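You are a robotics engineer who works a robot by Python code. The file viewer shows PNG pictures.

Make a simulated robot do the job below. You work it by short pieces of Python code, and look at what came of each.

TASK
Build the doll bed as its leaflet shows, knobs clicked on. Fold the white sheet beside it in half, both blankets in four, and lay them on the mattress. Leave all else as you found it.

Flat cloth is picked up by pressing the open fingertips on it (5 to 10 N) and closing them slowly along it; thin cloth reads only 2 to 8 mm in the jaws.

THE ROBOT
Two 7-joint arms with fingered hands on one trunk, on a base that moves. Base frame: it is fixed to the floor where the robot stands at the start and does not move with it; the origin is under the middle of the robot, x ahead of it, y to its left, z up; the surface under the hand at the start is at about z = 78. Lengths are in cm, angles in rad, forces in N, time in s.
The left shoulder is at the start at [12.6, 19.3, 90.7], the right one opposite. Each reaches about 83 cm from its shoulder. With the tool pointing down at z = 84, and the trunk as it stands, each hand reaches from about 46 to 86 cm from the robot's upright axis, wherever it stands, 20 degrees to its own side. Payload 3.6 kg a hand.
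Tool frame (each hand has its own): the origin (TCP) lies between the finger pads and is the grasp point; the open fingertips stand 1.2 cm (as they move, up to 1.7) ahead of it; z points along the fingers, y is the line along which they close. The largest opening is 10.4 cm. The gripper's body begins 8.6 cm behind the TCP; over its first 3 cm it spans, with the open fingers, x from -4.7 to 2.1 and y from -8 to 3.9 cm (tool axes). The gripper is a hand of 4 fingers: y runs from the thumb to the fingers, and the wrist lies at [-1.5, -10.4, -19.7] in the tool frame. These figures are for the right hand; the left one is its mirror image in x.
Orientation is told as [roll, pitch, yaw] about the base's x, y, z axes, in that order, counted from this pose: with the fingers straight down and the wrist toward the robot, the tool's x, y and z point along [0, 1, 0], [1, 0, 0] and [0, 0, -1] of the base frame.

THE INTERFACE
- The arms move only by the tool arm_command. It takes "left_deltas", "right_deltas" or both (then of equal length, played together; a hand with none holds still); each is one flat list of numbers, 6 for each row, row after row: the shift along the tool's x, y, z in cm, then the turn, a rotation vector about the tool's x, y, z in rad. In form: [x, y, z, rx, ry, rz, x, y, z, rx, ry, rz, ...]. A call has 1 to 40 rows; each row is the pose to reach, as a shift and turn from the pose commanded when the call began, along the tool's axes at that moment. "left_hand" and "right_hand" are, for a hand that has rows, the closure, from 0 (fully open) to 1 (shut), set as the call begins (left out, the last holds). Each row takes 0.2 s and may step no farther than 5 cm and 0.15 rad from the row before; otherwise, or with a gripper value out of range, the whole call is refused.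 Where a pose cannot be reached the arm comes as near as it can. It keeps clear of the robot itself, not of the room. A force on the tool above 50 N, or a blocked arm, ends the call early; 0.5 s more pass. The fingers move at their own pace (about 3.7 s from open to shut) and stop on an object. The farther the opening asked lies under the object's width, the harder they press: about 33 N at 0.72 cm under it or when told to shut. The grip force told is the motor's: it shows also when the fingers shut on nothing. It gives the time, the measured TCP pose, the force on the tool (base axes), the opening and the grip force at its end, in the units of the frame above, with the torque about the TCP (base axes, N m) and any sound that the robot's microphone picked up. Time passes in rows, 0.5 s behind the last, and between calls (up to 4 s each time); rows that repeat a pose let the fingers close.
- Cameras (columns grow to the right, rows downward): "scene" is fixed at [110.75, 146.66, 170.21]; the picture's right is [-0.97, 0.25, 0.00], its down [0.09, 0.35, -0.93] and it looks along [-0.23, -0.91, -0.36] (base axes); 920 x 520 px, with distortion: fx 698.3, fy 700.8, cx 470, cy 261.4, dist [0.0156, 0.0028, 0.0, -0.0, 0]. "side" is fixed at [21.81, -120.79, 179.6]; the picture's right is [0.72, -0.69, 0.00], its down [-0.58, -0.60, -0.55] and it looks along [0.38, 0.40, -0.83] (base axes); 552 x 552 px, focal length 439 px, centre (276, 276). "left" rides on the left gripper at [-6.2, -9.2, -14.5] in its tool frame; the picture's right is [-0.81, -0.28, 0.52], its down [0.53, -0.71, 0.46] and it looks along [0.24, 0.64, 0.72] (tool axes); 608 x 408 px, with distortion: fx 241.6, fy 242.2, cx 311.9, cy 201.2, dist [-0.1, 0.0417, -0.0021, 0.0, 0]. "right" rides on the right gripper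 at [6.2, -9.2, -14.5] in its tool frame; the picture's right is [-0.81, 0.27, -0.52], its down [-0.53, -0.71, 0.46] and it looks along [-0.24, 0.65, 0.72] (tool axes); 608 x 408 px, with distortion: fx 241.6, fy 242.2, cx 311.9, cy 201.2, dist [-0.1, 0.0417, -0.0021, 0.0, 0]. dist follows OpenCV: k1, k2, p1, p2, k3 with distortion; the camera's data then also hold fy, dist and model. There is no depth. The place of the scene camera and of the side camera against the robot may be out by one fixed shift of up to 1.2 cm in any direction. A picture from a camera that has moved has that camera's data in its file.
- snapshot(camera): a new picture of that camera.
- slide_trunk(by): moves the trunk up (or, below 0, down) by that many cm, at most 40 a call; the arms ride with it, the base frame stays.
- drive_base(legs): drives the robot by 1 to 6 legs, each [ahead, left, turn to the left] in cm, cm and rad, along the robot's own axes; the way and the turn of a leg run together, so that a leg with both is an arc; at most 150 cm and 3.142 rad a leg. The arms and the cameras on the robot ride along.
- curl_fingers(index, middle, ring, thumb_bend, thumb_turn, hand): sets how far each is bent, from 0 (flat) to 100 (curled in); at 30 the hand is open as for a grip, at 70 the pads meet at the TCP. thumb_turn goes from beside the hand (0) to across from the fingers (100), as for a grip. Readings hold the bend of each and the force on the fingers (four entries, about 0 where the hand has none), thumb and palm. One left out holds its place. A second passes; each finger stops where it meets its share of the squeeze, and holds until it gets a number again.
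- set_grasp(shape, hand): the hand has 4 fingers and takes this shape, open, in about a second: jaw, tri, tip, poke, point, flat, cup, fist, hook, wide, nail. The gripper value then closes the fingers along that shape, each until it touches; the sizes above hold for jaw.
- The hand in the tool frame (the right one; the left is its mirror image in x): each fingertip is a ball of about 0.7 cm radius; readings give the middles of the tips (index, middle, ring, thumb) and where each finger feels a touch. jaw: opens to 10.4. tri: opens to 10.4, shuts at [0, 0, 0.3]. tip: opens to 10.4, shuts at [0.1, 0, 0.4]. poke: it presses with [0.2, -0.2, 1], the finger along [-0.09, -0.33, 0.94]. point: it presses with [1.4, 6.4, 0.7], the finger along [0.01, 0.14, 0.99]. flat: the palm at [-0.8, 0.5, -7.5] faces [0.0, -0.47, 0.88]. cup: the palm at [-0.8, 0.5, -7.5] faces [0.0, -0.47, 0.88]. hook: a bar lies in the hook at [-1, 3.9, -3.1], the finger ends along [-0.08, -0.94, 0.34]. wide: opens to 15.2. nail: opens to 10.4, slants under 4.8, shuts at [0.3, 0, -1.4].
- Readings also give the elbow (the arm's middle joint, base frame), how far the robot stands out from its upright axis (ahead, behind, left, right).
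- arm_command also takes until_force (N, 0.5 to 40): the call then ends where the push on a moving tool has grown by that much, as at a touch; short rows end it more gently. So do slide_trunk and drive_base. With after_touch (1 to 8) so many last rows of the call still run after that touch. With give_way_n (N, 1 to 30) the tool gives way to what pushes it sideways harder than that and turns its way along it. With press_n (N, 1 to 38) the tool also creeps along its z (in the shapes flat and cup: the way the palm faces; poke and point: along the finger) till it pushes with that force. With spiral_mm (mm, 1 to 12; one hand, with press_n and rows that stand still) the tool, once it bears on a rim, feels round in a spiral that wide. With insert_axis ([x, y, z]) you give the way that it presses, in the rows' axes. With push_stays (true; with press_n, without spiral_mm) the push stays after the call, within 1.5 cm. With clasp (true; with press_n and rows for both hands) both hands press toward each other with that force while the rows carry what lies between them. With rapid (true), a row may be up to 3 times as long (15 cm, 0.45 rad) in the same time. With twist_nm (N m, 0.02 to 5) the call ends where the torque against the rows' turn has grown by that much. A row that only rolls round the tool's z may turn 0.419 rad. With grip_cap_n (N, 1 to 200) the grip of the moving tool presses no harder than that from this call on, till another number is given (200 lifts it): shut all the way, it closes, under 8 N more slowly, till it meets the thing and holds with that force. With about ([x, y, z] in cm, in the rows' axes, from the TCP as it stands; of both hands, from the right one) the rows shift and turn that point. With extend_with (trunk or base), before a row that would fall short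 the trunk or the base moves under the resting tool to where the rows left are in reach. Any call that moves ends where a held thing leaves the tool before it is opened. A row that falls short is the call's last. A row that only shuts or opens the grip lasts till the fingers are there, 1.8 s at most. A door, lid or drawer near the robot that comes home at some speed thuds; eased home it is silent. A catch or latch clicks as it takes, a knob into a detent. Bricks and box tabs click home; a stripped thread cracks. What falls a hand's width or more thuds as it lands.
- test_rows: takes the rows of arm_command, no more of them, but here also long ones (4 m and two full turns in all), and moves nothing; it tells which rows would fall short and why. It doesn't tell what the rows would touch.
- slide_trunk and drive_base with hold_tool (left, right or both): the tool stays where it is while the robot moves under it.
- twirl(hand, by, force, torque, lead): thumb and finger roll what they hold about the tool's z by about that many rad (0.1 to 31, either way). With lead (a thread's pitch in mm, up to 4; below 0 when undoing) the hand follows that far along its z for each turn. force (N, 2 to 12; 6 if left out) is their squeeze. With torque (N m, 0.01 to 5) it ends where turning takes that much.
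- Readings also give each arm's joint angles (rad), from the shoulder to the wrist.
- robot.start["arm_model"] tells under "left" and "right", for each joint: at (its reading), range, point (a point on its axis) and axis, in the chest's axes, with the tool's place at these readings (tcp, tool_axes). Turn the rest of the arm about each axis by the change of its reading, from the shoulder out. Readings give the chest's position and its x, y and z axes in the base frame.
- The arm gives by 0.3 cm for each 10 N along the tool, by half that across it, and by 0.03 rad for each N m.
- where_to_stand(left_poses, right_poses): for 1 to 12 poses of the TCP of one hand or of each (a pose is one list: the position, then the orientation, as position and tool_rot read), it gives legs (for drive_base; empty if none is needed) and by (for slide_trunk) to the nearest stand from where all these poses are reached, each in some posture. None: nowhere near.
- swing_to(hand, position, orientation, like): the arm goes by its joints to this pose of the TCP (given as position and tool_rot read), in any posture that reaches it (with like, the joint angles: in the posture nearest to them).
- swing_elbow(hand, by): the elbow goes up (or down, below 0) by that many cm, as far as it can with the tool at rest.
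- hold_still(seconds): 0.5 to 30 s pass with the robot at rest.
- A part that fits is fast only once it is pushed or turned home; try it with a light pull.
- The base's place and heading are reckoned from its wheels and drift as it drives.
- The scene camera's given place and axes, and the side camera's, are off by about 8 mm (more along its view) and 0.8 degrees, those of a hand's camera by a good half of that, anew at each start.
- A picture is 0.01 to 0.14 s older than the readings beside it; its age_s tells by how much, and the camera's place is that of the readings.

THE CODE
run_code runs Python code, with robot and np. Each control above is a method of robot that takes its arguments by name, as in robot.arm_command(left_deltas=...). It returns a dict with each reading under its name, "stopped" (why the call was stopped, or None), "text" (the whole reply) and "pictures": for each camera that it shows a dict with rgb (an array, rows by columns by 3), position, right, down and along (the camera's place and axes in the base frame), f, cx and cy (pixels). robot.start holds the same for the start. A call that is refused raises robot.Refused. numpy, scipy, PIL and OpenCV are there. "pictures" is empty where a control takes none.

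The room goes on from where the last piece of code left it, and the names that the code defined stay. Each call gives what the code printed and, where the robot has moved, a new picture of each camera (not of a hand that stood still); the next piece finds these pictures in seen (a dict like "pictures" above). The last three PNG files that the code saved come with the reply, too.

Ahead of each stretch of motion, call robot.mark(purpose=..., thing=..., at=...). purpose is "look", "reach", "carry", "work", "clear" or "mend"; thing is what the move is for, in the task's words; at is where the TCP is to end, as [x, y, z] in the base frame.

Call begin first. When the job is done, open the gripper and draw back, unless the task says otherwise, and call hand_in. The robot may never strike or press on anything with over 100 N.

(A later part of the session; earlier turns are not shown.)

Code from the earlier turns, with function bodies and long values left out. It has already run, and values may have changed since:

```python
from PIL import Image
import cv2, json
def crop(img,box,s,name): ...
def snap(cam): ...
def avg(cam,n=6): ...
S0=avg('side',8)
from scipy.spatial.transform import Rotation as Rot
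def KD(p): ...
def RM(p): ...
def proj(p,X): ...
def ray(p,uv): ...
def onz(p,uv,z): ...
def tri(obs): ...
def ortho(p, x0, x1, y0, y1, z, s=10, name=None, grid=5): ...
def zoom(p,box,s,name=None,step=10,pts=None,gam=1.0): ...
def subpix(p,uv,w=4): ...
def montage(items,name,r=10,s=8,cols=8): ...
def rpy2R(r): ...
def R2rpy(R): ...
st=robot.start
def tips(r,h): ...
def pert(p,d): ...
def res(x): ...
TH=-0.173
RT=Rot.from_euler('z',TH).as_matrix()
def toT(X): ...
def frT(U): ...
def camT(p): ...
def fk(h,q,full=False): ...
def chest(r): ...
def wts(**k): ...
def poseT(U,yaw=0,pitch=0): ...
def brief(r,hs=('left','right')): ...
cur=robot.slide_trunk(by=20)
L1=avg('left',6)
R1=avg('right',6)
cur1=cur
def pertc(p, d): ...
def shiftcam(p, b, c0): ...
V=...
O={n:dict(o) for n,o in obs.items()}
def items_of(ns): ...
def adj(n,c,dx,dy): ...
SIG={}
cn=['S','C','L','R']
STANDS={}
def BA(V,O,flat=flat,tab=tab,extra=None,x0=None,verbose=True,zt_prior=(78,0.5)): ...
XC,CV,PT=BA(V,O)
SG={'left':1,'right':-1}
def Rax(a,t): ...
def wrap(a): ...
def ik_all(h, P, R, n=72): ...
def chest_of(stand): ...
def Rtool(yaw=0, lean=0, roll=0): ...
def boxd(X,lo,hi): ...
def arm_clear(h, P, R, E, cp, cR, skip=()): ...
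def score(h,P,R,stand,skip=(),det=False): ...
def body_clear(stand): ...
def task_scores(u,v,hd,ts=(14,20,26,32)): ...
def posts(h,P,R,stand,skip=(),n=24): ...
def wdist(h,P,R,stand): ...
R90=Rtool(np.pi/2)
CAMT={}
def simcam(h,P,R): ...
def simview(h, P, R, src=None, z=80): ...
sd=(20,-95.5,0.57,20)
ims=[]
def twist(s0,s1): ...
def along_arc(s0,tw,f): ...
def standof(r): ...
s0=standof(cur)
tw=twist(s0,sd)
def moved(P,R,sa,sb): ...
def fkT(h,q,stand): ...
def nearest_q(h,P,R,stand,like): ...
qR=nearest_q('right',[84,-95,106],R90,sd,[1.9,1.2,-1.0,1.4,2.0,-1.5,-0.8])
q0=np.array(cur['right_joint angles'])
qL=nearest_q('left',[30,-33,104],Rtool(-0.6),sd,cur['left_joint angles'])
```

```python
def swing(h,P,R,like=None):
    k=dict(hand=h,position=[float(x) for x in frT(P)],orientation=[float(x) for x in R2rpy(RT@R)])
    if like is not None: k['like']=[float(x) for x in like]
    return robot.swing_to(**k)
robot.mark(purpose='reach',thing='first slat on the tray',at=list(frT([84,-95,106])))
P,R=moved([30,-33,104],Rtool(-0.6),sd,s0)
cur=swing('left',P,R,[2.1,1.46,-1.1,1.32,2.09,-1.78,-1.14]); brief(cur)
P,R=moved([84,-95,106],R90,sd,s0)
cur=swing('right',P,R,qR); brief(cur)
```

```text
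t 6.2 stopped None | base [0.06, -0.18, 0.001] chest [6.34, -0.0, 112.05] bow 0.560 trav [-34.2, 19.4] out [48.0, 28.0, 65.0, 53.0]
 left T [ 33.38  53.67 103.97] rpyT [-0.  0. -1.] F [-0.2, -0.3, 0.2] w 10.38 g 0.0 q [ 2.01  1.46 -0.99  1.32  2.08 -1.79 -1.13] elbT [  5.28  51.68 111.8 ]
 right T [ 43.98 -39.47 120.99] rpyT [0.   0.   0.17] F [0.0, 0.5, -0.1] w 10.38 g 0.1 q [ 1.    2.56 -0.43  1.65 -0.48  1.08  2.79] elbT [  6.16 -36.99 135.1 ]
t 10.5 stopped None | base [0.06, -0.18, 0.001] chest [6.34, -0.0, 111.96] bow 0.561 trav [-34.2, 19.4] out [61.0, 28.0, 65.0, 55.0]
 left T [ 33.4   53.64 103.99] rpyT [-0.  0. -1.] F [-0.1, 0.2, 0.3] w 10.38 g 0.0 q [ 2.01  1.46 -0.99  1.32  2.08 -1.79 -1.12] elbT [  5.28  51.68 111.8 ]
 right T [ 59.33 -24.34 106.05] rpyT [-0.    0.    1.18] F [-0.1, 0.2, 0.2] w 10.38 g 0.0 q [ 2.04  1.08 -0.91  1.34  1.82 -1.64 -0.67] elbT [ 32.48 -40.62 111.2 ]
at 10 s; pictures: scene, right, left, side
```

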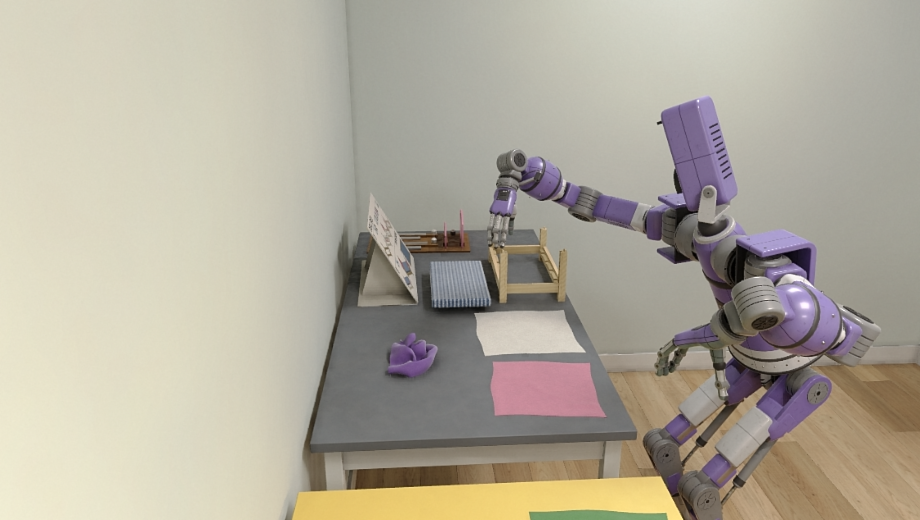

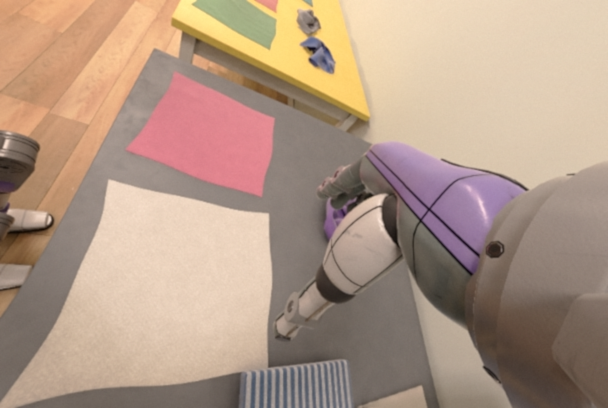

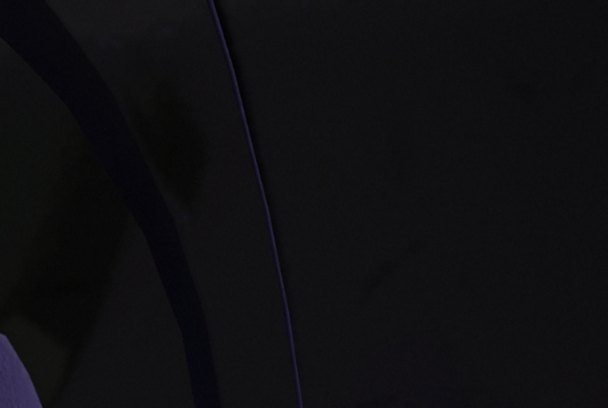

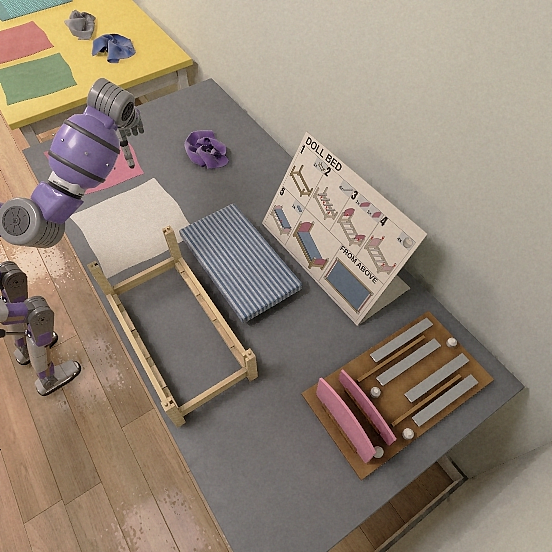

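```python
R2=avg('right',6); C2=avg('scene',4); S2=avg('side',4); cur2=cur
def camfore(h,q):
    P,R,pts,ax=fk(h,q,True); c=P+R@CAMT[h][0]; W=pts[5]; a=pts[4]-W; a/=np.linalg.norm(a)
    s=(c-W)@a; return s,np.linalg.norm(c-W-s*a)
print(camfore('left',cur['left_joint angles']),camfore('right',cur['right_joint angles']),camfore('left',st['left_joint angles']),camfore('right',st['right_joint angles']))
for q in([1.8,1.14,-1.21,1.07,2.02,-1.22,-1.19],[1.48,1.02,-0.59,1.07,1.67,-1.42,-1.13],[1.99,0.78,-1.76,2.45,0.79,-1.02,0.91]): print(camfore('right',q))
print(cur['text'])
XR=lambda p:pertc(camT(p),XC[18:24])
pr=proj(XR(R2),np.array([PT[n] for n in ['pFL','pBL','pBR','pFR','wBL','wFL','tFL','mBL','mFL']]))
montage([(n,R2,uv) for n,uv in zip(['pFL','pBL','pBR','pFR','wBL','wFL','tFL','mBL','mFL'],pr)],'a.png',cols=5,s=12); print(pr)
zoom(C2,(640,220,890,420),4,'b.png',20)
```

```text
(np.float64(8.81814738533392), np.float64(3.4521651697326368)) (np.float64(6.813945610798776), np.float64(6.571125353341949)) (np.float64(-4.122806848468186), np.float64(8.5253265576045)) (np.float64(1.950593141857252), np.float64(9.254125728566416))
(np.float64(5.77899298589509), np.float64(7.492904648830578))
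(np.float64(7.072125348484155), np.float64(6.287583118546676))
(np.float64(-6.72752877483179), np.float64(6.6643310303839955))
t: 10.5
left_position: [42.14, 47.09, 103.99]
left_tool_rot: [0.0, 0.002, -1.169]
left_force: [-0.1, 0.2, 0.3]
left_torque: [0.0, 0.0, 0.0]
left_width: 10.38
left_grip_force: 0.0
left_shape: jaw
left_bend: [30.0, 30.0, 30.0, 30.0, 97.0]
left_finger forces: [0.1, 0.0, 0.0, 0.0, 0.0, 0.0]
left_fingertips: [[-0.58, 5.75, 0.28], [1.09, 5.93, 0.43], [2.79, 6.06, -0.08], [0.01, -5.87, 0.25]]
left_joint angles: [2.009, 1.457, -0.988, 1.321, 2.077, -1.791, -1.124]
left_elbow: [14.1, 50.0, 111.8]
right_position: [54.25, -34.19, 106.05]
right_tool_rot: [-0.004, 0.002, 1.007]
right_force: [-0.1, 0.2, 0.2]
right_torque: [-0.05, -0.01, -0.02]
right_width: 10.38
right_grip_force: 0.0
right_shape: jaw
right_bend: [30.0, 30.0, 30.0, 30.0, 97.0]
right_finger forces: [0.0, 0.0, 0.1, 0.0, 0.1, 0.0]
right_fingertips: [[0.62, 5.79, 0.32], [-1.04, 5.86, 0.4], [-2.82, 5.86, 0.0], [0.01, -5.87, 0.2]]
right_joint angles: [2.042, 1.075, -0.909, 1.335, 1.824, -1.639, -0.674]
right_elbow: [25.0, -45.6, 111.2]
trunk travel left (down, up): [-34.2, 19.4]
robot x, y, heading: [0.06, -0.18, 0.001]
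stands out: [61.0, 28.0, 65.0, 55.0]
chest position: [6.34, -0.0, 111.96]
chest axes: [[0.8468, 0.0, -0.5319], [0.0, 1.0, 0.0], [0.5319, 0.0, 0.8468]]
[[174.18  71.52]
 [274.74 118.67]
 [261.4  197.48]
 [124.68 151.  ]
 [268.92 214.03]
 [108.17 180.31]
 [154.65  48.07]
 [347.5  360.99]
 [246.41 371.46]]
at 10 s; pictures: a.png, b.png
```

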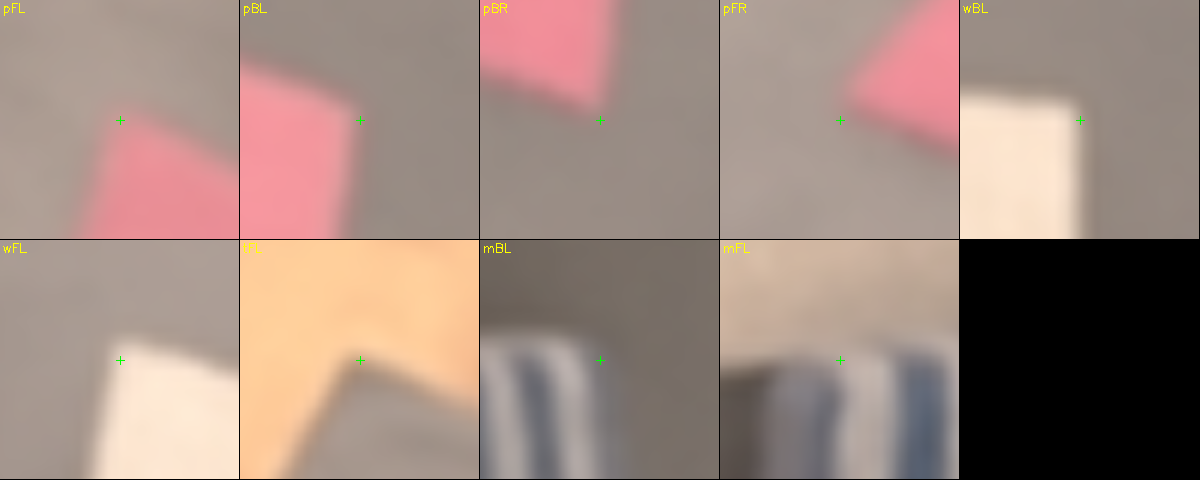

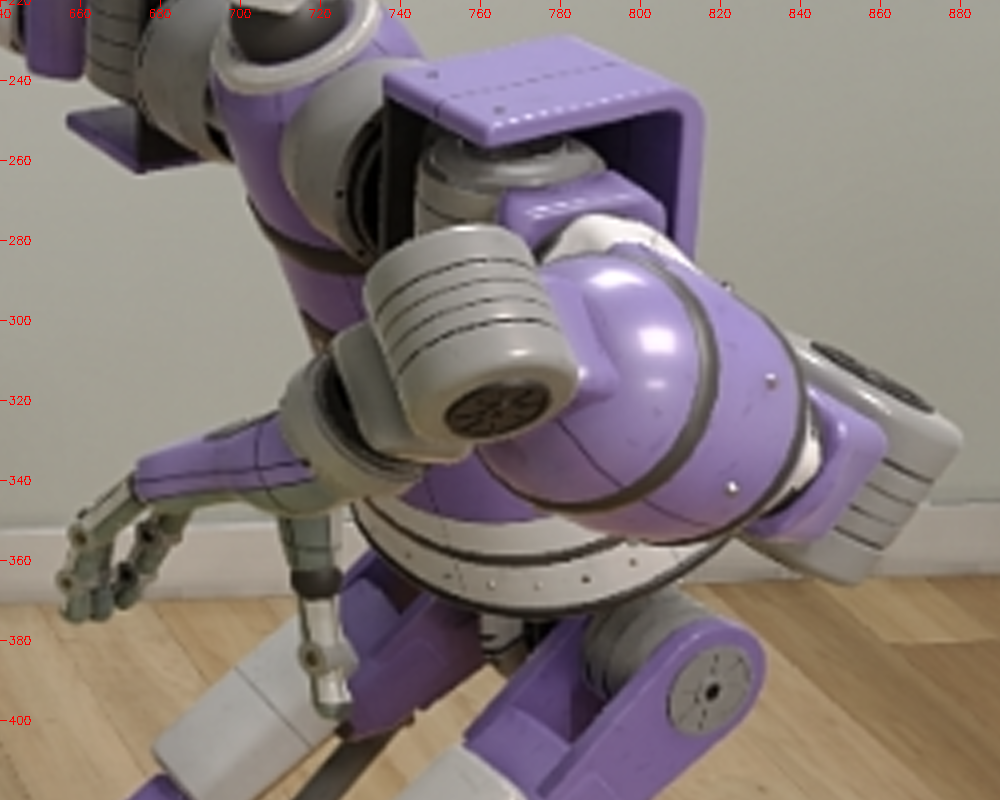

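```python
V['R2']=('R',camT(R2),0)
for n,uv,d in zip(['pFL','pBL','pBR','pFR','wBL','wFL','tFL'],pr,[(-5,-18),(0,-14),(2,-5),(0,-15),(-2,-19),(-5,-20),(-7,-11)]): O[n]['R2']=tuple(uv+np.array(d)/12)
XC,CV,PT=BA(V,O,verbose=False)
s0=standof(cur); tw=twist(s0,sd); print(tw)
cur=robot.drive_base(legs=[[float(x) for x in tw]]); brief(cur); print(standof(cur))
```

```text
cost 53.0 ztable 77.41
S [-0.65  1.14  0.18] [-0.44 -0.14  0.17]
C [ 0.14  0.43 -0.12] [ 0.33  0.04 -0.21]
L [-0.01 -0.27 -0.26] [-0.35  0.04 -0.25]
R [-0.16 -0.03 -0.36] [-0.22 -0.05 -0.12]
[np.float64(-16.209169211871608), np.float64(-96.6797616152778), 0.39599999999999996]
t 23.3 stopped stopped in leg 1: the robot was blocked (the scanner: something stands in the base's way); the commanded pose is now the measured one | base [2.95, -97.63, 0.388] chest [9.0, -94.7, 111.96] bow 0.561 trav [-34.1, 19.5] out [61.0, 28.0, 65.0, 55.0]
 left T [ 30.57 -32.83 103.98] rpyT [-0.    0.   -0.61] F [-0.1, 0.2, 0.2] w 10.38 g 0.1 q [ 2.01  1.46 -0.99  1.32  2.08 -1.79 -1.12] elbT [  5.25 -45.17 111.8 ]
 right T [ 83.95 -95.38 106.03] rpyT [-0.    0.    1.56] F [-0.3, 0.2, 0.2] w 10.38 g 0.0 q [ 2.04  1.08 -0.91  1.34  1.82 -1.64 -0.67] elbT [  65.12 -120.59  111.19]
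(np.float64(19.71183061832958), np.float64(-95.66484795197391), 0.5609999999999999, 19.919999999999987)
at 23 s; pictures: scene, right, left, side
```

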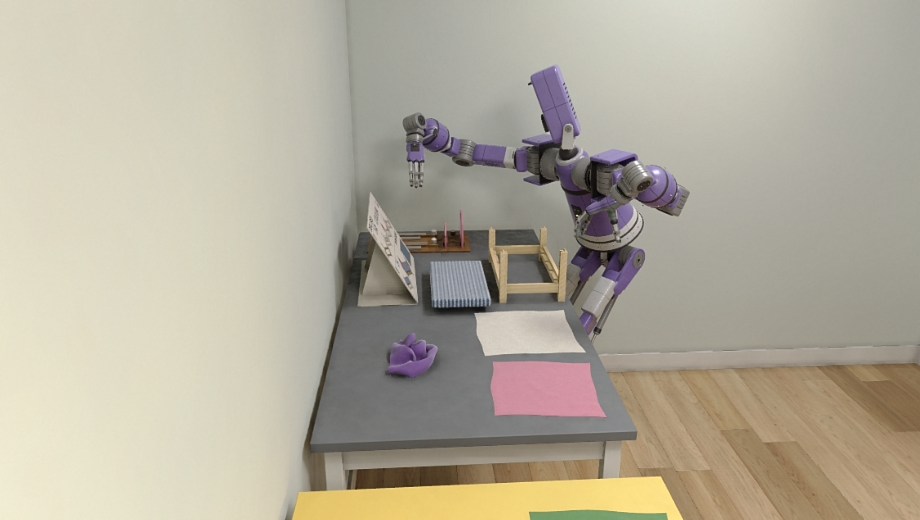

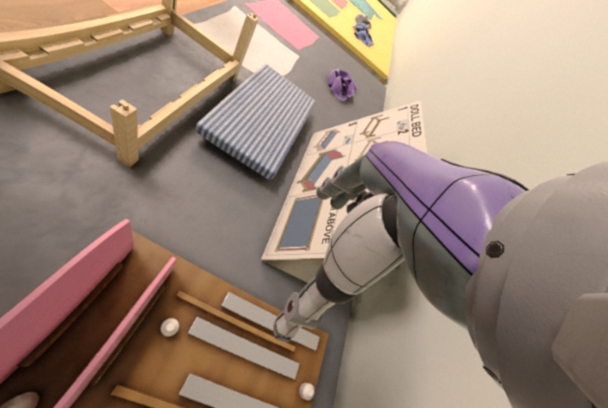

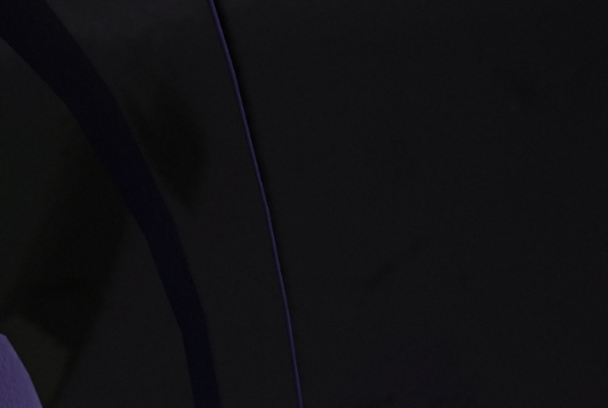

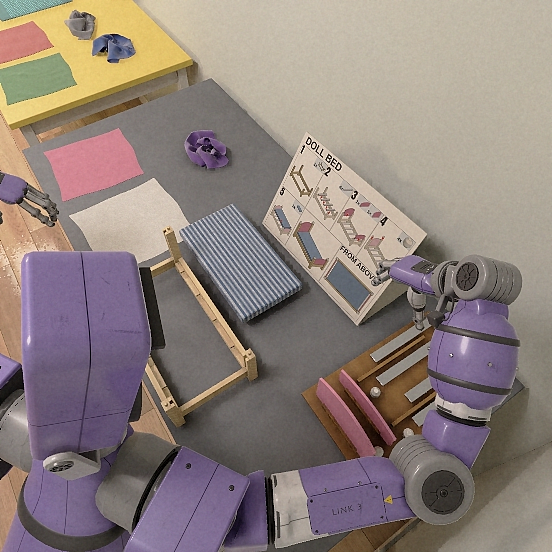

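```python
R3=avg('right',8); S3=avg('side',4); C3=avg('scene',4); cur3=cur
print(cur['text'][:400])
XR=lambda p:pertc(camT(p),XC[18:24])
ns=['pFL','pBL','pBR','wBL','tBL','lTL','lBL','lBR','mBL','mFL','mBR','mFR','sBL','sBR','hTL','fTL']
pr=proj(XR(R3),np.array([PT[n] for n in ns]))
zoom(R3,(0,0,440,280),3.2,'a.png',20,pts=pr)
zoom(R3,(0,200,340,408),4,'b.png',20,pts=pr)
```

```text
t: 23.3
left_position: [24.46, -37.6, 103.98]
left_tool_rot: [-0.002, 0.002, -0.784]
left_force: [-0.1, 0.2, 0.2]
left_torque: [-0.03, -0.01, 0.01]
left_width: 10.38
left_grip_force: 0.1
left_shape: jaw
left_bend: [30.0, 30.0, 30.0, 30.0, 97.0]
left_finger forces: [0.1, 0.0, 0.0, 0.1, 0.1, 0.1]
left_fingertips: [[-0.58, 5.75, 0.28], [1.09, 5.93, 0.43], [2.79, 6.06, -0.08], [0.01, -5.87, 0.25]]
lef
at 23 s; pictures: a.png, b.png
```

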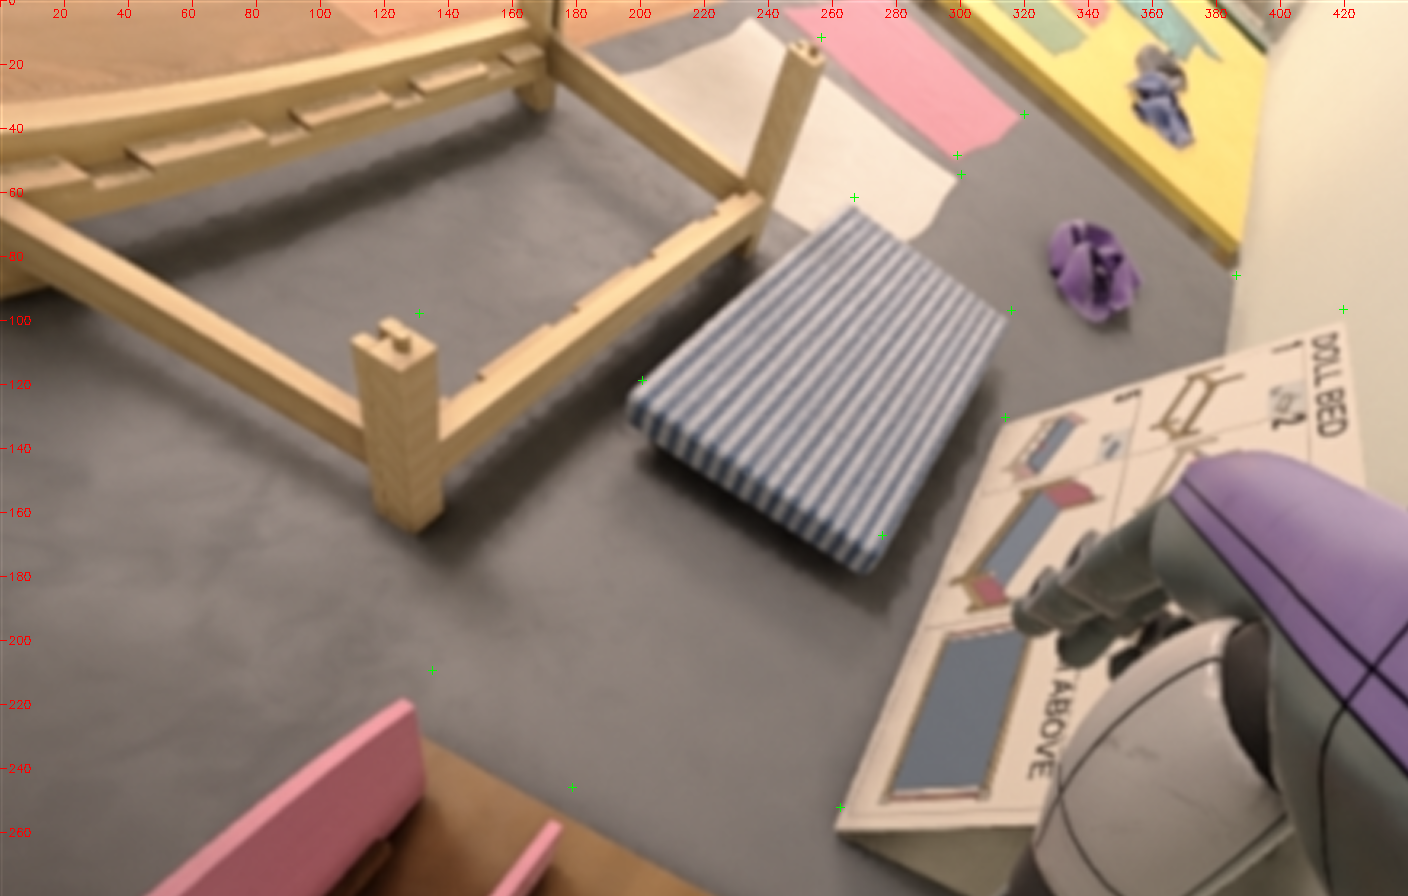

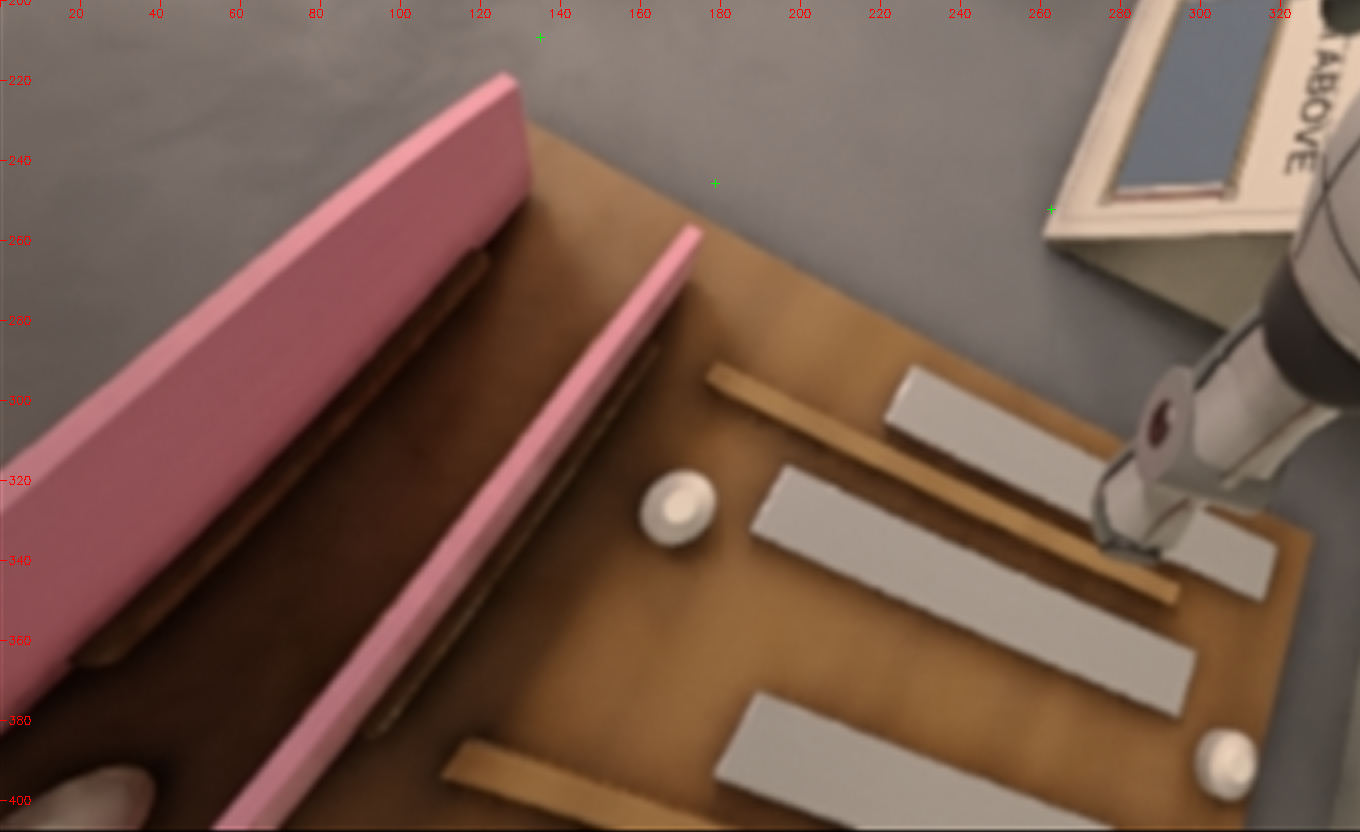

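```python
STANDS[1]=np.array([19.7,-95.7,0]); V['R3']=('R',camT(R3),1)
new={'pBL':(320,36.7),'pBR':(298.8,49.5),'wBL':(299.8,55.6),'wFL':(234.5,5.2),'lTL':(420,101.2),'lBL':(312.8,132.5),'lBR':(260.8,259.6),'mBL':(315,99.3),'mFL':(266.3,64.2),'sBR':(125.7,104),'sBL':(253.3,13.2),'hTL':(127.5,219.7),'fTL':(174,257.3)}
for n,uv in new.items(): O[n]['R3']=uv
z6=lambda x,y:(300+x/6,300+y/6); z4=lambda x,y:(x/4,200+y/4)
O['a1NL']={'S':z6(417,328),'R3':z4(911,366)}; O['a1NR']={'S':z6(455,373),'R3':z4(884,417)}
O['a1FL']={'S':z6(758,102),'R3':z4(1277,547)}; O['a1FR']={'S':z6(797,144),'R3':z4(1262,602)}
O['a2NL']={'S':z6(454,467),'R3':z4(786,464)}; O['a2NR']={'S':z6(494,514),'R3':z4(750,527)}
O['a2FL']={'S':z6(804,226),'R3':z4(1197,654)}; O['a2FR']={'S':z6(845,271),'R3':z4(1179,718)}
O['a3NL']={'S':z6(623,567),'R3':z4(756,691)}; O['a3NR']={'S':z6(666,615),'R3':z4(713,775)}
O['r1N']={'S':z6(345,478),'R3':z4(712,371)}; O['r1F']={'S':z6(744,212),'R3':z4(1178,594)}; O['r2N']={'S':z6(549,744),'R3':z4(456,757)}
O['yBL']={'S':z6(770,63),'R3':z4(1313,536)}
O['k1']={'S':z6(454,543),'R3':z4(680,507),'C':(433.6,237.3)}; O['k0']={'S':z6(910,243),'R3':z4(1237,764)}
for n in('r1N','r1F','r2N','k0','k1'): SIG[n]=0.7
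montage([(n+' '+c,V[c][1],uv) for n in O for c,uv in O[n].items() if c=='R3' or (c=='S' and n[0] in 'ark' or n=='yBL')],'a.png',cols=9)
XC,CV,PT=BA(V,O)
```

```text
cost 207164.0 ztable 77.40
S [-0.58  1.13  0.23] [-0.45 -0.18  0.18]
C [ 0.11  0.45 -0.11] [ 0.33  0.05 -0.23]
L [-0.01 -0.27 -0.25] [-0.35  0.04 -0.23]
R [-0.13 -0.05 -0.35] [-0.24 -0.08 -0.11]
stand 1 [-0.29  1.51] -0.0008
pFL [40.82 25.27 77.71] {}
pBL [67.07 22.82 77.68] {}
pBR [64.77 -3.17 77.67] {}
pFR [38.61 -0.54 77.67] {}
wBL [66.64 -6.69 77.64] {}
wFL [38.15 -6.96 77.58] {}
wBR [ 67.33 -34.98  77.59] {}
wFR [ 38.88 -35.18  77.6 ] {}
tFL [35.17 30.95 77.39] {}
tBL [108.94  30.75  77.4 ] {}
tBR [ 108.89 -119.44   77.4 ] {'C': array([ 0.9, -0.3])}
lTL [ 99.89 -42.36 104.02] {'R3': array([ 0.4, -1. ])}
lTR [101.49 -84.26 103.92] {}
lBL [ 84.82 -42.71  77.88] {}
yFL [ 64.38 -91.1   77.97] {}
yFR [  64.01 -113.21   78.02] {}
lBR [ 86.57 -84.82  77.62] {}
sFL [ 37.87 -43.34  95.17] {}
sBL [ 57.49 -43.41  95.18] {'R3': array([0.9, 0.1])}
sFR [ 37.62 -80.68  90.72] {}
sBR [ 57.42 -80.68  90.67] {}
mBL [ 79.92 -34.56  82.42] {'C': array([1.4, 0.4])}
mFL [ 62.38 -34.41  81.76] {'C': array([-0.2,  2.5]), 'L1': array([ 1.1, -0.4]), 'R1': array([-0.4, -1.4])}
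mBR [ 80.25 -68.61  82.4 ] {}
mFR [ 62.54 -68.86  82.25] {}
hTL [ 67.43 -93.24  88.29] {'R1': array([-0.3,  1. ])}
hTR [  66.88 -111.19   88.32] {}
fTL [ 73.9  -93.36  83.96] {'C': array([-0.1,  2.5]), 'R1': array([1.2, 0.5])}
a1NL [ 83.48 -93.    78.95] {}
a1NR [ 83.4  -95.27  79.14] {}
a1FL [104.09 -92.58  75.86] {}
a1FR [ -5255.71 -18281.85  -9843.77] {'S': array([-10432.8, -10324. ]), 'R3': array([-10315.5, -10350.5])}
a2NL [ 80.97 -98.14  78.64] {}
a2NR [  80.9  -100.48   78.86] {}
a2FL [ 99.04 -98.71  80.09] {}
a2FR [  99.24 -101.01   79.69] {}
a3NL [  83.82 -104.83   78.36] {}
a3NR [  83.73 -107.19   78.78] {}
r1N [ 76.87 -96.4   79.38] {}
r1F [ 97.3  -96.95  80.37] {}
r2N [  76.67 -108.42   79.26] {}
yBL [104.96 -91.82  77.43] {}
k1 [  78.34 -100.82   80.36] {}
k0 [ 101.21 -101.86   81.54] {}
at 23 s; pictures: a.png
```

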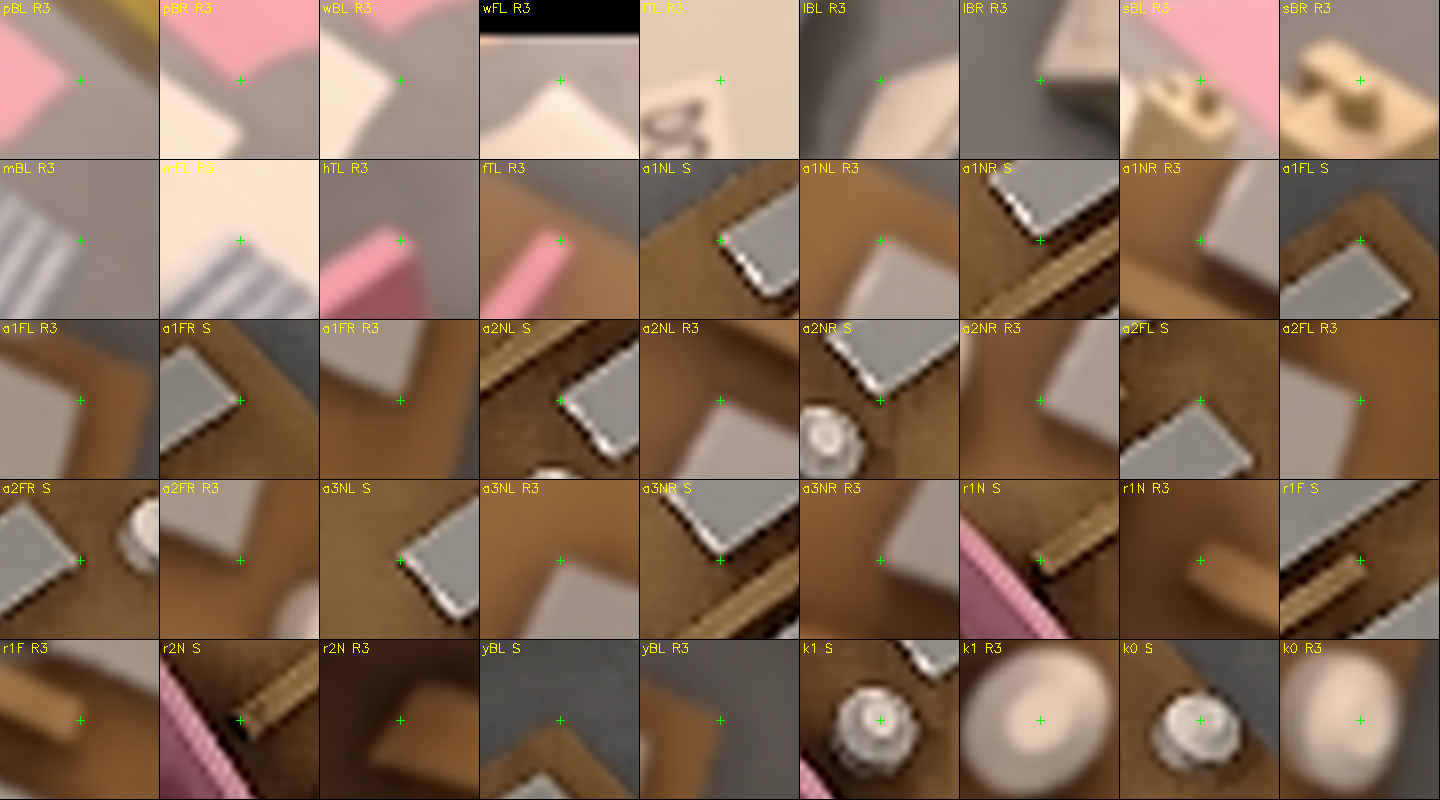

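```python
def BA2(V,O,extra=None,x0=None,verbose=True,**k): return BA(V,O,extra=extra,x0=x0,verbose=verbose,**k)
for n in ['a1FL','a1FR','a2FL','a2FR','r1F','yBL','k0']: O['_'+n]=O.pop(n)
keep={n:O.pop(n) for n in list(O) if n[0]=='_'}
O['lTL']['R3']=(420.3,100.2); O['pBL']['R3']=(319,36.5)
def ex(X,x,cs):
    z=[X[n][2] for n in X if n[0]=='a']; return (np.array(z)-np.mean(z))/0.03
XC,CV,PT=BA(V,O,extra=ex,x0=XC,verbose=False)
for n in PT:
    if n[0] in 'arkyhfs': print(n,PT[n])
zs=np.mean([PT[n][2] for n in PT if n[0]=='a'])
S0c=pertc(camT(S0),XC[:6])
Image.fromarray(np.hstack([ortho(S0c,74,106,-115,-89,zs,25,grid=2),ortho(CV['R3'],74,106,-115,-89,zs,25,grid=2)])).save('a.png')
for nm,pp in dict(s1=[(417,328),(455,373),(797,144),(758,102)],s2=[(454,467),(494,514),(845,271),(804,226)],s3=[(623,567),(666,615),(1014,361),(972,315)],s4=[(667,707),(712,757),(1068,493),(1024,442)]).items():
    X=onz(S0c,[z6(*p) for p in pp],zs); a=(X[2]+X[3]-X[0]-X[1])/2
    print(nm,X.mean(0),'len %.2f wid %.2f yaw %.3f'%(np.linalg.norm(a),(np.linalg.norm(X[0]-X[1])+np.linalg.norm(X[2]-X[3]))/2,np.arctan2(a[1],a[0])))
print(onz(S0c,[z6(340,470),z6(352,488),z6(738,206),z6(750,220),z6(543,736),z6(558,755),z6(953,443),z6(966,459)],79.3))
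```

```text
cost 63.0 ztable 77.39
S [-0.57  1.19  0.2 ] [-0.44 -0.17  0.19]
C [ 0.13  0.45 -0.15] [ 0.33  0.05 -0.21]
L [-0.02 -0.28 -0.25] [-0.35  0.05 -0.23]
R [-0.13 -0.03 -0.35] [-0.23 -0.07 -0.11]
stand 1 [-0.31  1.52] -0.0019
yFL [ 64.38 -91.13  77.95]
yFR [  64.01 -113.25   77.99]
sFL [ 37.86 -43.35  95.16]
sBL [ 57.5  -43.42  95.17]
sFR [ 37.61 -80.71  90.7 ]
sBR [ 57.42 -80.71  90.65]
hTL [ 67.42 -93.28  88.27]
hTR [  66.88 -111.23   88.29]
fTL [ 73.9  -93.41  83.93]
a1NL [ 83.5  -93.03  78.81]
a1NR [ 83.46 -95.27  78.82]
a2NL [ 80.93 -98.22  78.81]
a2NR [  80.89 -100.54   78.81]
a3NL [  83.71 -104.88   78.81]
a3NR [  83.7  -107.25   78.81]
r1N [ 76.86 -96.46  79.4 ]
r2N [  76.65 -108.47   79.31]
k1 [  78.33 -100.88   80.35]
s1 [ 92.91 -94.3   78.81] len 18.77 wid 2.35 yaw -0.016
s2 [ 90.33 -99.57  78.81] len 18.82 wid 2.35 yaw -0.016
s3 [  93.09 -106.22   78.81] len 18.83 wid 2.31 yaw -0.014
s4 [  90.75 -111.12   78.81] len 18.76 wid 2.34 yaw -0.020
[[  76.94  -95.94   79.3 ]
 [  76.86  -96.77   79.3 ]
 [  97.88  -96.42   79.3 ]
 [  97.84  -97.16   79.3 ]
 [  76.6  -108.03   79.3 ]
 [  76.59 -108.86   79.3 ]
 [  97.59 -108.6    79.3 ]
 [  97.52 -109.34   79.3 ]]
at 23 s; pictures: a.png
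```

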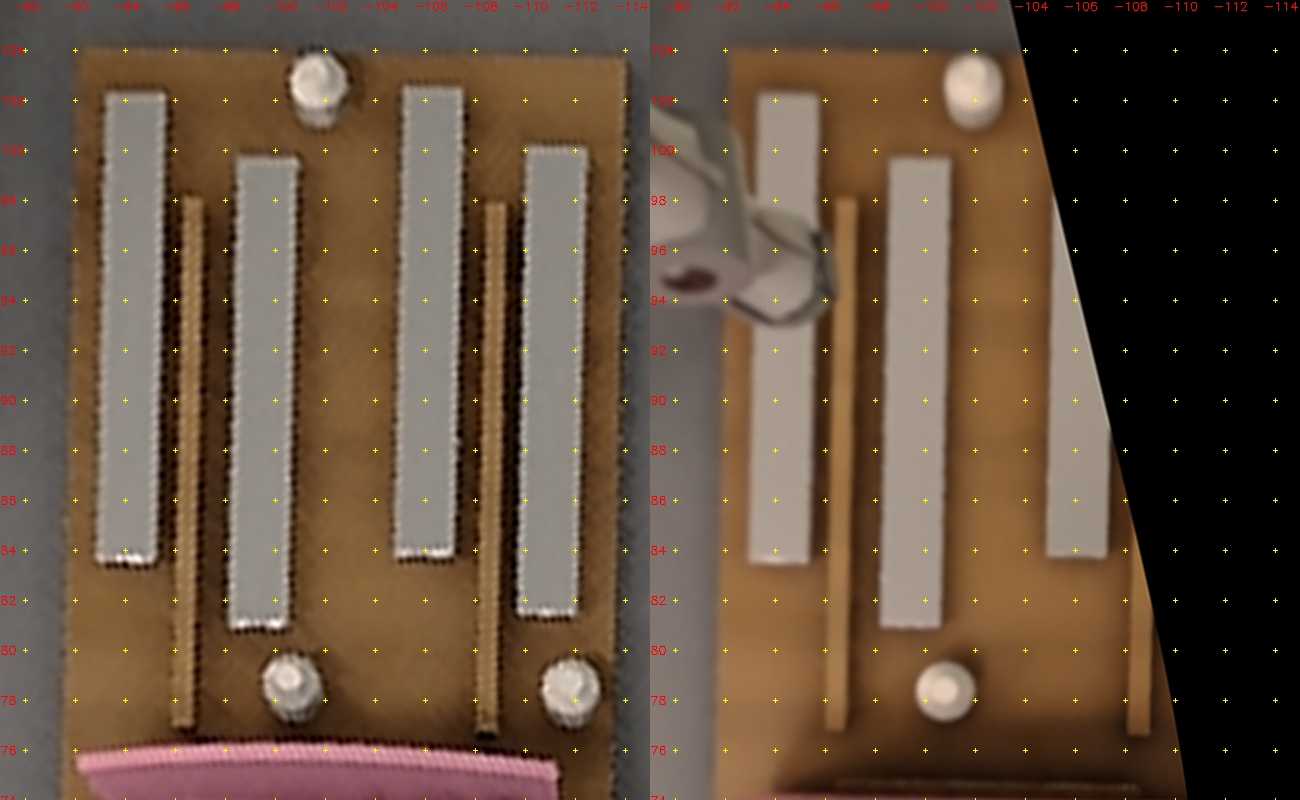

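```python
from scipy.spatial.transform import Slerp
SID=1
def drift():
    j=sorted(STANDS).index(SID); return XC[25+3*j:28+3*j],STANDS[SID]
def o2w(P,R=None):
    b,c0=drift(); Rz=Rax([0,0,1],b[2]); Pw=Rz@(np.array(P)-c0)+c0+[b[0],b[1],0]
    return Pw if R is None else (Pw,Rz@R)
def w2o(P,R=None):
    b,c0=drift(); Rz=Rax([0,0,1],-b[2]); Po=Rz@(np.array(P,float)-c0-[b[0],b[1],0])+c0
    return Po if R is None else (Po,Rz@R)
def meas_o(h,r=None):
    r=r or cur; return toT(r[h+'_position']),RT.T@rpy2R(r[h+'_tool_rot'])
def pose(h,r=None): return o2w(*meas_o(h,r))
def stand(r=None):
    s=standof(r or cur); P=o2w([s[0],s[1],0]); return (P[0],P[1],s[2]+drift()[0][2],s[3])
CMD={h:meas_o(h) for h in SG}
def cmd(h): return o2w(*CMD[h])
def tipsW(h,r=None):
    r=r or cur; P,R=pose(h,r); return P+np.array(r[h+'_fingertips'])@R.T
def camW(h,p): 
    i=cn.index('L' if h=='left' else 'R'); return shiftcam(pertc(camT(p),XC[6*i:6*i+6]),*drift())
def look(c,n=5):
    p=avg(c,n)
    if c in SG: return camW(c,p)|{'raw':p}
    i=0 if c=='side' else 1; return pertc(camT(p),XC[6*i:6*i+6])|{'raw':p}
def show(r=None,hs=('right',)):
    r=r or cur; s='t %.1f stopped: %s | trunk %.1f'%(r['t'],r['stopped'],r['chest position'][2]-92.04)
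    for h in hs:
        P,R=pose(h,r); q=np.array(r[h+'_joint angles'])
        s+='\n %s P %s rpy %s F %s Tq %s w %.2f g %.1f ff %s\n   q %s elb %s camfore %s'%(h,P,np.array2string(R2rpy(R),precision=3),toT(r[h+'_force']),toT(r[h+'_torque']),r[h+'_width'],r[h+'_grip_force'],r[h+'_finger forces'],q,o2w(toT(r[h+'_elbow'])),np.round(camfore(h,q),1))
    for l in r['text'].split('\n'):
        k=l.split(':')[0]
        if k not in st and k not in('t',): s+='\n  > '+l
    print(s)
def smooth_path(start,wps,v=4.0,w=0.12,rnd=4.0,ease=True,n=None):
    Ps=[np.array(start[0],float)]+[np.array(p,float) for p,_ in wps]; Rs=[start[1]]
    for _,R in wps: Rs.append(Rs[-1] if R is None else R)
    L=[max(np.linalg.norm(Ps[i+1]-Ps[i])/v,Rot.from_matrix(Rs[i].T@Rs[i+1]).magnitude()/w,1e-3) for i in range(len(wps))]
    s=np.r_[0,np.cumsum(L)]; N=400; ss=np.linspace(0,s[-1],N)
    X=np.stack([np.interp(ss,s,np.array(Ps)[:,k]) for k in range(3)],1)
    Rr=Slerp(s,Rot.from_matrix(Rs))(ss)
    if rnd>0 and len(wps)>1:
        k=int(min(rnd/v,min(L[0],L[-1])*1.2)/s[-1]*N/2)
        if k>0:
            Xp=np.vstack([2*X[0]-X[k:0:-1],X,2*X[-1]-X[-2:-k-2:-1]]); ker=np.ones(2*k+1)/(2*k+1)
            X=np.stack([np.convolve(Xp[:,j],ker,'valid') for j in range(3)],1)
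    if n is None: n=max(1,int(np.ceil(s[-1]*(1.22 if ease else 1)+(0.5 if ease else 0))))
    f=np.arange(1,n+1)/n
    if ease:
        a=0.18; vm=1/(1-a); f=np.where(f<a,vm*f*f/(2*a),np.where(f>1-a,1-vm*(1-f)**2/(2*a),vm*(f-a/2)))
    idx=f*(N-1)
    P=np.stack([np.interp(idx,np.arange(N),X[:,k]) for k in range(3)],1)
    Rq=Slerp(s,Rot.from_matrix(Rs))(np.clip(f*s[-1],0,s[-1])).as_matrix()
    return list(zip(P,Rq))
def to_rows(h,path):
    P0,R0=CMD[h]; out=[]
    for P,R in path:
        P,R=w2o(P,R); out+=list(R0.T@(P-P0))+list(Rot.from_matrix(R0.T@R).as_rotvec())
    return [round(float(x),4) for x in out]
LOG=[]
def play(paths,hand=None,quiet=False,**kw):
    global cur
    n=max(len(p) for p in paths.values()); a={}
    for h,p in paths.items():
        p=list(p)+[p[-1]]*(n-len(p)); a[h+'_deltas']=to_rows(h,p)
    for h,c in (hand or {}).items(): a[h+'_hand']=float(c)
    z0=cur['chest position'][2]
    cur=robot.arm_command(**a,**kw); LOG.append(cur['text'])
    for h,p in paths.items():
        tgt=w2o(*p[-1]); m=meas_o(h)
        if cur['stopped'] or any(k in kw for k in('press_n','give_way_n')) or np.linalg.norm(tgt[0]-m[0])>1.5: CMD[h]=m
        else: CMD[h]=tgt
    if not quiet: show(hs=tuple(paths))
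    return cur
def go(h,wps,c=None,v=4.0,w=0.12,rnd=4.0,hold=0,ease=True,n=None,test=False,**kw):
    p=smooth_path(cmd(h),wps,v,w,rnd,ease,n); p+=[p[-1]]*hold
    if test: 
        print(len(p),robot.test_rows(**{h+'_deltas':to_rows(h,p)})['text']); return p
    return play({h:p},None if c is None else {h:c},**kw)
def mark(purpose,thing,P): robot.mark(purpose=purpose,thing=thing,at=[round(float(x),1) for x in frT(w2o(P))])
def predict(h,path,every=2,sd=None,q=None,skip=()):
    sd=sd or stand(); q=np.array(cur[h+'_joint angles']) if q is None else q; cp,cR=chest_of(sd)
    for i,(P,R) in enumerate(path):
        Q,E=ik_all(h,cR.T@(P-cp),cR.T@R,180)
        if len(Q)==0: print(i,P,'no ik'); continue
        j=np.argmin(((Q-q)**2).sum(1)); dq=np.abs(Q[j]-q).max(); q=Q[j]
        a,b=arm_clear(h,P,R,E[j:j+1],cp,cR,skip)
        if i%every==0 or i==len(path)-1: print(i,P,q,'elb',cp+cR@E[j],'room %.1f self %.1f dq %.2f cam %s'%(a[0],b[0],dq,np.round(camfore(h,q),1)))
    return q
print(stand(),pose('right'))
RS=Rtool(np.pi/2-0.016)
p=go('right',[([90.3,-100,84],RS)],test=True); predict('right',p)
```

```text
(np.float64(19.403124044485825), np.float64(-94.14383971054893), np.float64(0.55912016677203), 19.919999999999987) (array([ 83.64, -93.98, 106.03]), array([[-1.  ,  0.01,  0.  ],
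       [ 0.01,  1.  , -0.  ],
       [-0.  , -0.  , -1.  ]]))
8 every row is in reach
right fingertips at the last pose, as now bent (base frame): [[72.3, -109.6, 83.7], [74.0, -109.9, 83.6], [75.7, -110.2, 84.0], [70.7, -121.3, 83.8]]
0 [ 84.   -94.3  104.86] [ 2.01  1.08 -0.91  1.33  1.82 -1.62 -0.69] elb [  64.76 -119.61  110.7 ] room 6.9 self 15.6 dq 0.03 cam [6.8 6.6]
2 [ 85.96 -96.07  98.37] [ 1.9   1.13 -0.97  1.3   1.85 -1.49 -0.83] elb [  63.98 -121.02  108.95] room 5.5 self 16.1 dq 0.08 cam [6.7 6.7]
4 [ 87.99 -97.91  91.66] [ 1.76  1.12 -0.96  1.19  1.86 -1.4  -0.99] elb [  63.72 -121.04  106.71] room 5.5 self 16.0 dq 0.08 cam [6.7 6.7]
6 [ 89.95 -99.68  85.17] [ 1.66  1.06 -0.96  1.01  1.87 -1.34 -1.18] elb [  63.98 -119.75  104.57] room 6.7 self 15.5 dq 0.10 cam [6.6 6.8]
7 [  90.3 -100.    84. ] [ 1.66  1.05 -0.98  0.97  1.89 -1.33 -1.22] elb [  64.1  -119.38  104.31] room 7.1 self 15.3 dq 0.04 cam [6.6 6.8]
at 23 s; pictures: scene, side
```

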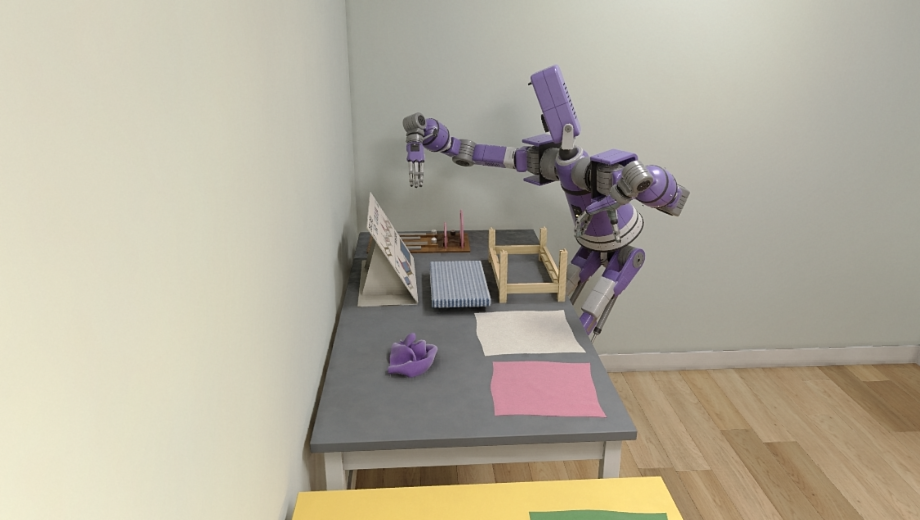

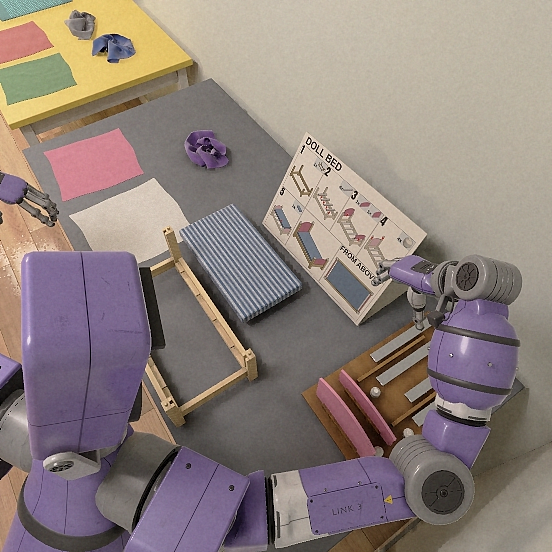

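```python
mark('reach','first slat',[90.3,-100,78.8])
cur=robot.set_grasp(shape='tri',hand='right')
go('right',[([90.3,-100,83],RS)],c=0.6,v=2.6,hold=1)
print(cur['right_fingertips'],cur['right_bend']); print(tipsW('right'))
R4=look('right',6); 
zoom(R4,(150,130,450,408),4,'a.png',20,pts=proj(R4,tipsW('right')))
C4=look('scene',4); zoom(C4,(380,170,480,260),10,'b.png',10,pts=proj(C4,tipsW('right')))
```

```text
t 27.2 stopped: None | trunk 20.0
 right P [ 90.24 -99.98  83.  ] rpy [ 0.    -0.002  1.555] F [-0.21  0.06  0.4 ] Tq [-0.04 -0.03 -0.01] w 4.26 g 0.1 ff [0.0, 0.0, 0.1, 0.1, 0.0, 0.0]
   q [ 1.61  1.04 -0.93  0.96  1.86 -1.33 -1.24] elb [  63.92 -118.9   103.6 ] camfore [6.6 6.8]
  > right joints allow a turn about the tool's z of: [3.491, -0.349]
  > stops so far: 1
[[0.9, 2.81, 0.39], [-0.95, 2.77, 0.27], [-2.46, -0.67, -5.55], [-0.01, -2.72, 0.33]] [54.0, 54.0, 95.0, 53.0, 100.0]
[[  89.39  -97.15   82.62]
 [  91.23  -97.22   82.74]
 [  92.69 -100.7    88.55]
 [  90.21 -102.7    82.66]]
at 27 s; pictures: scene, right, side, a.png, b.png
```

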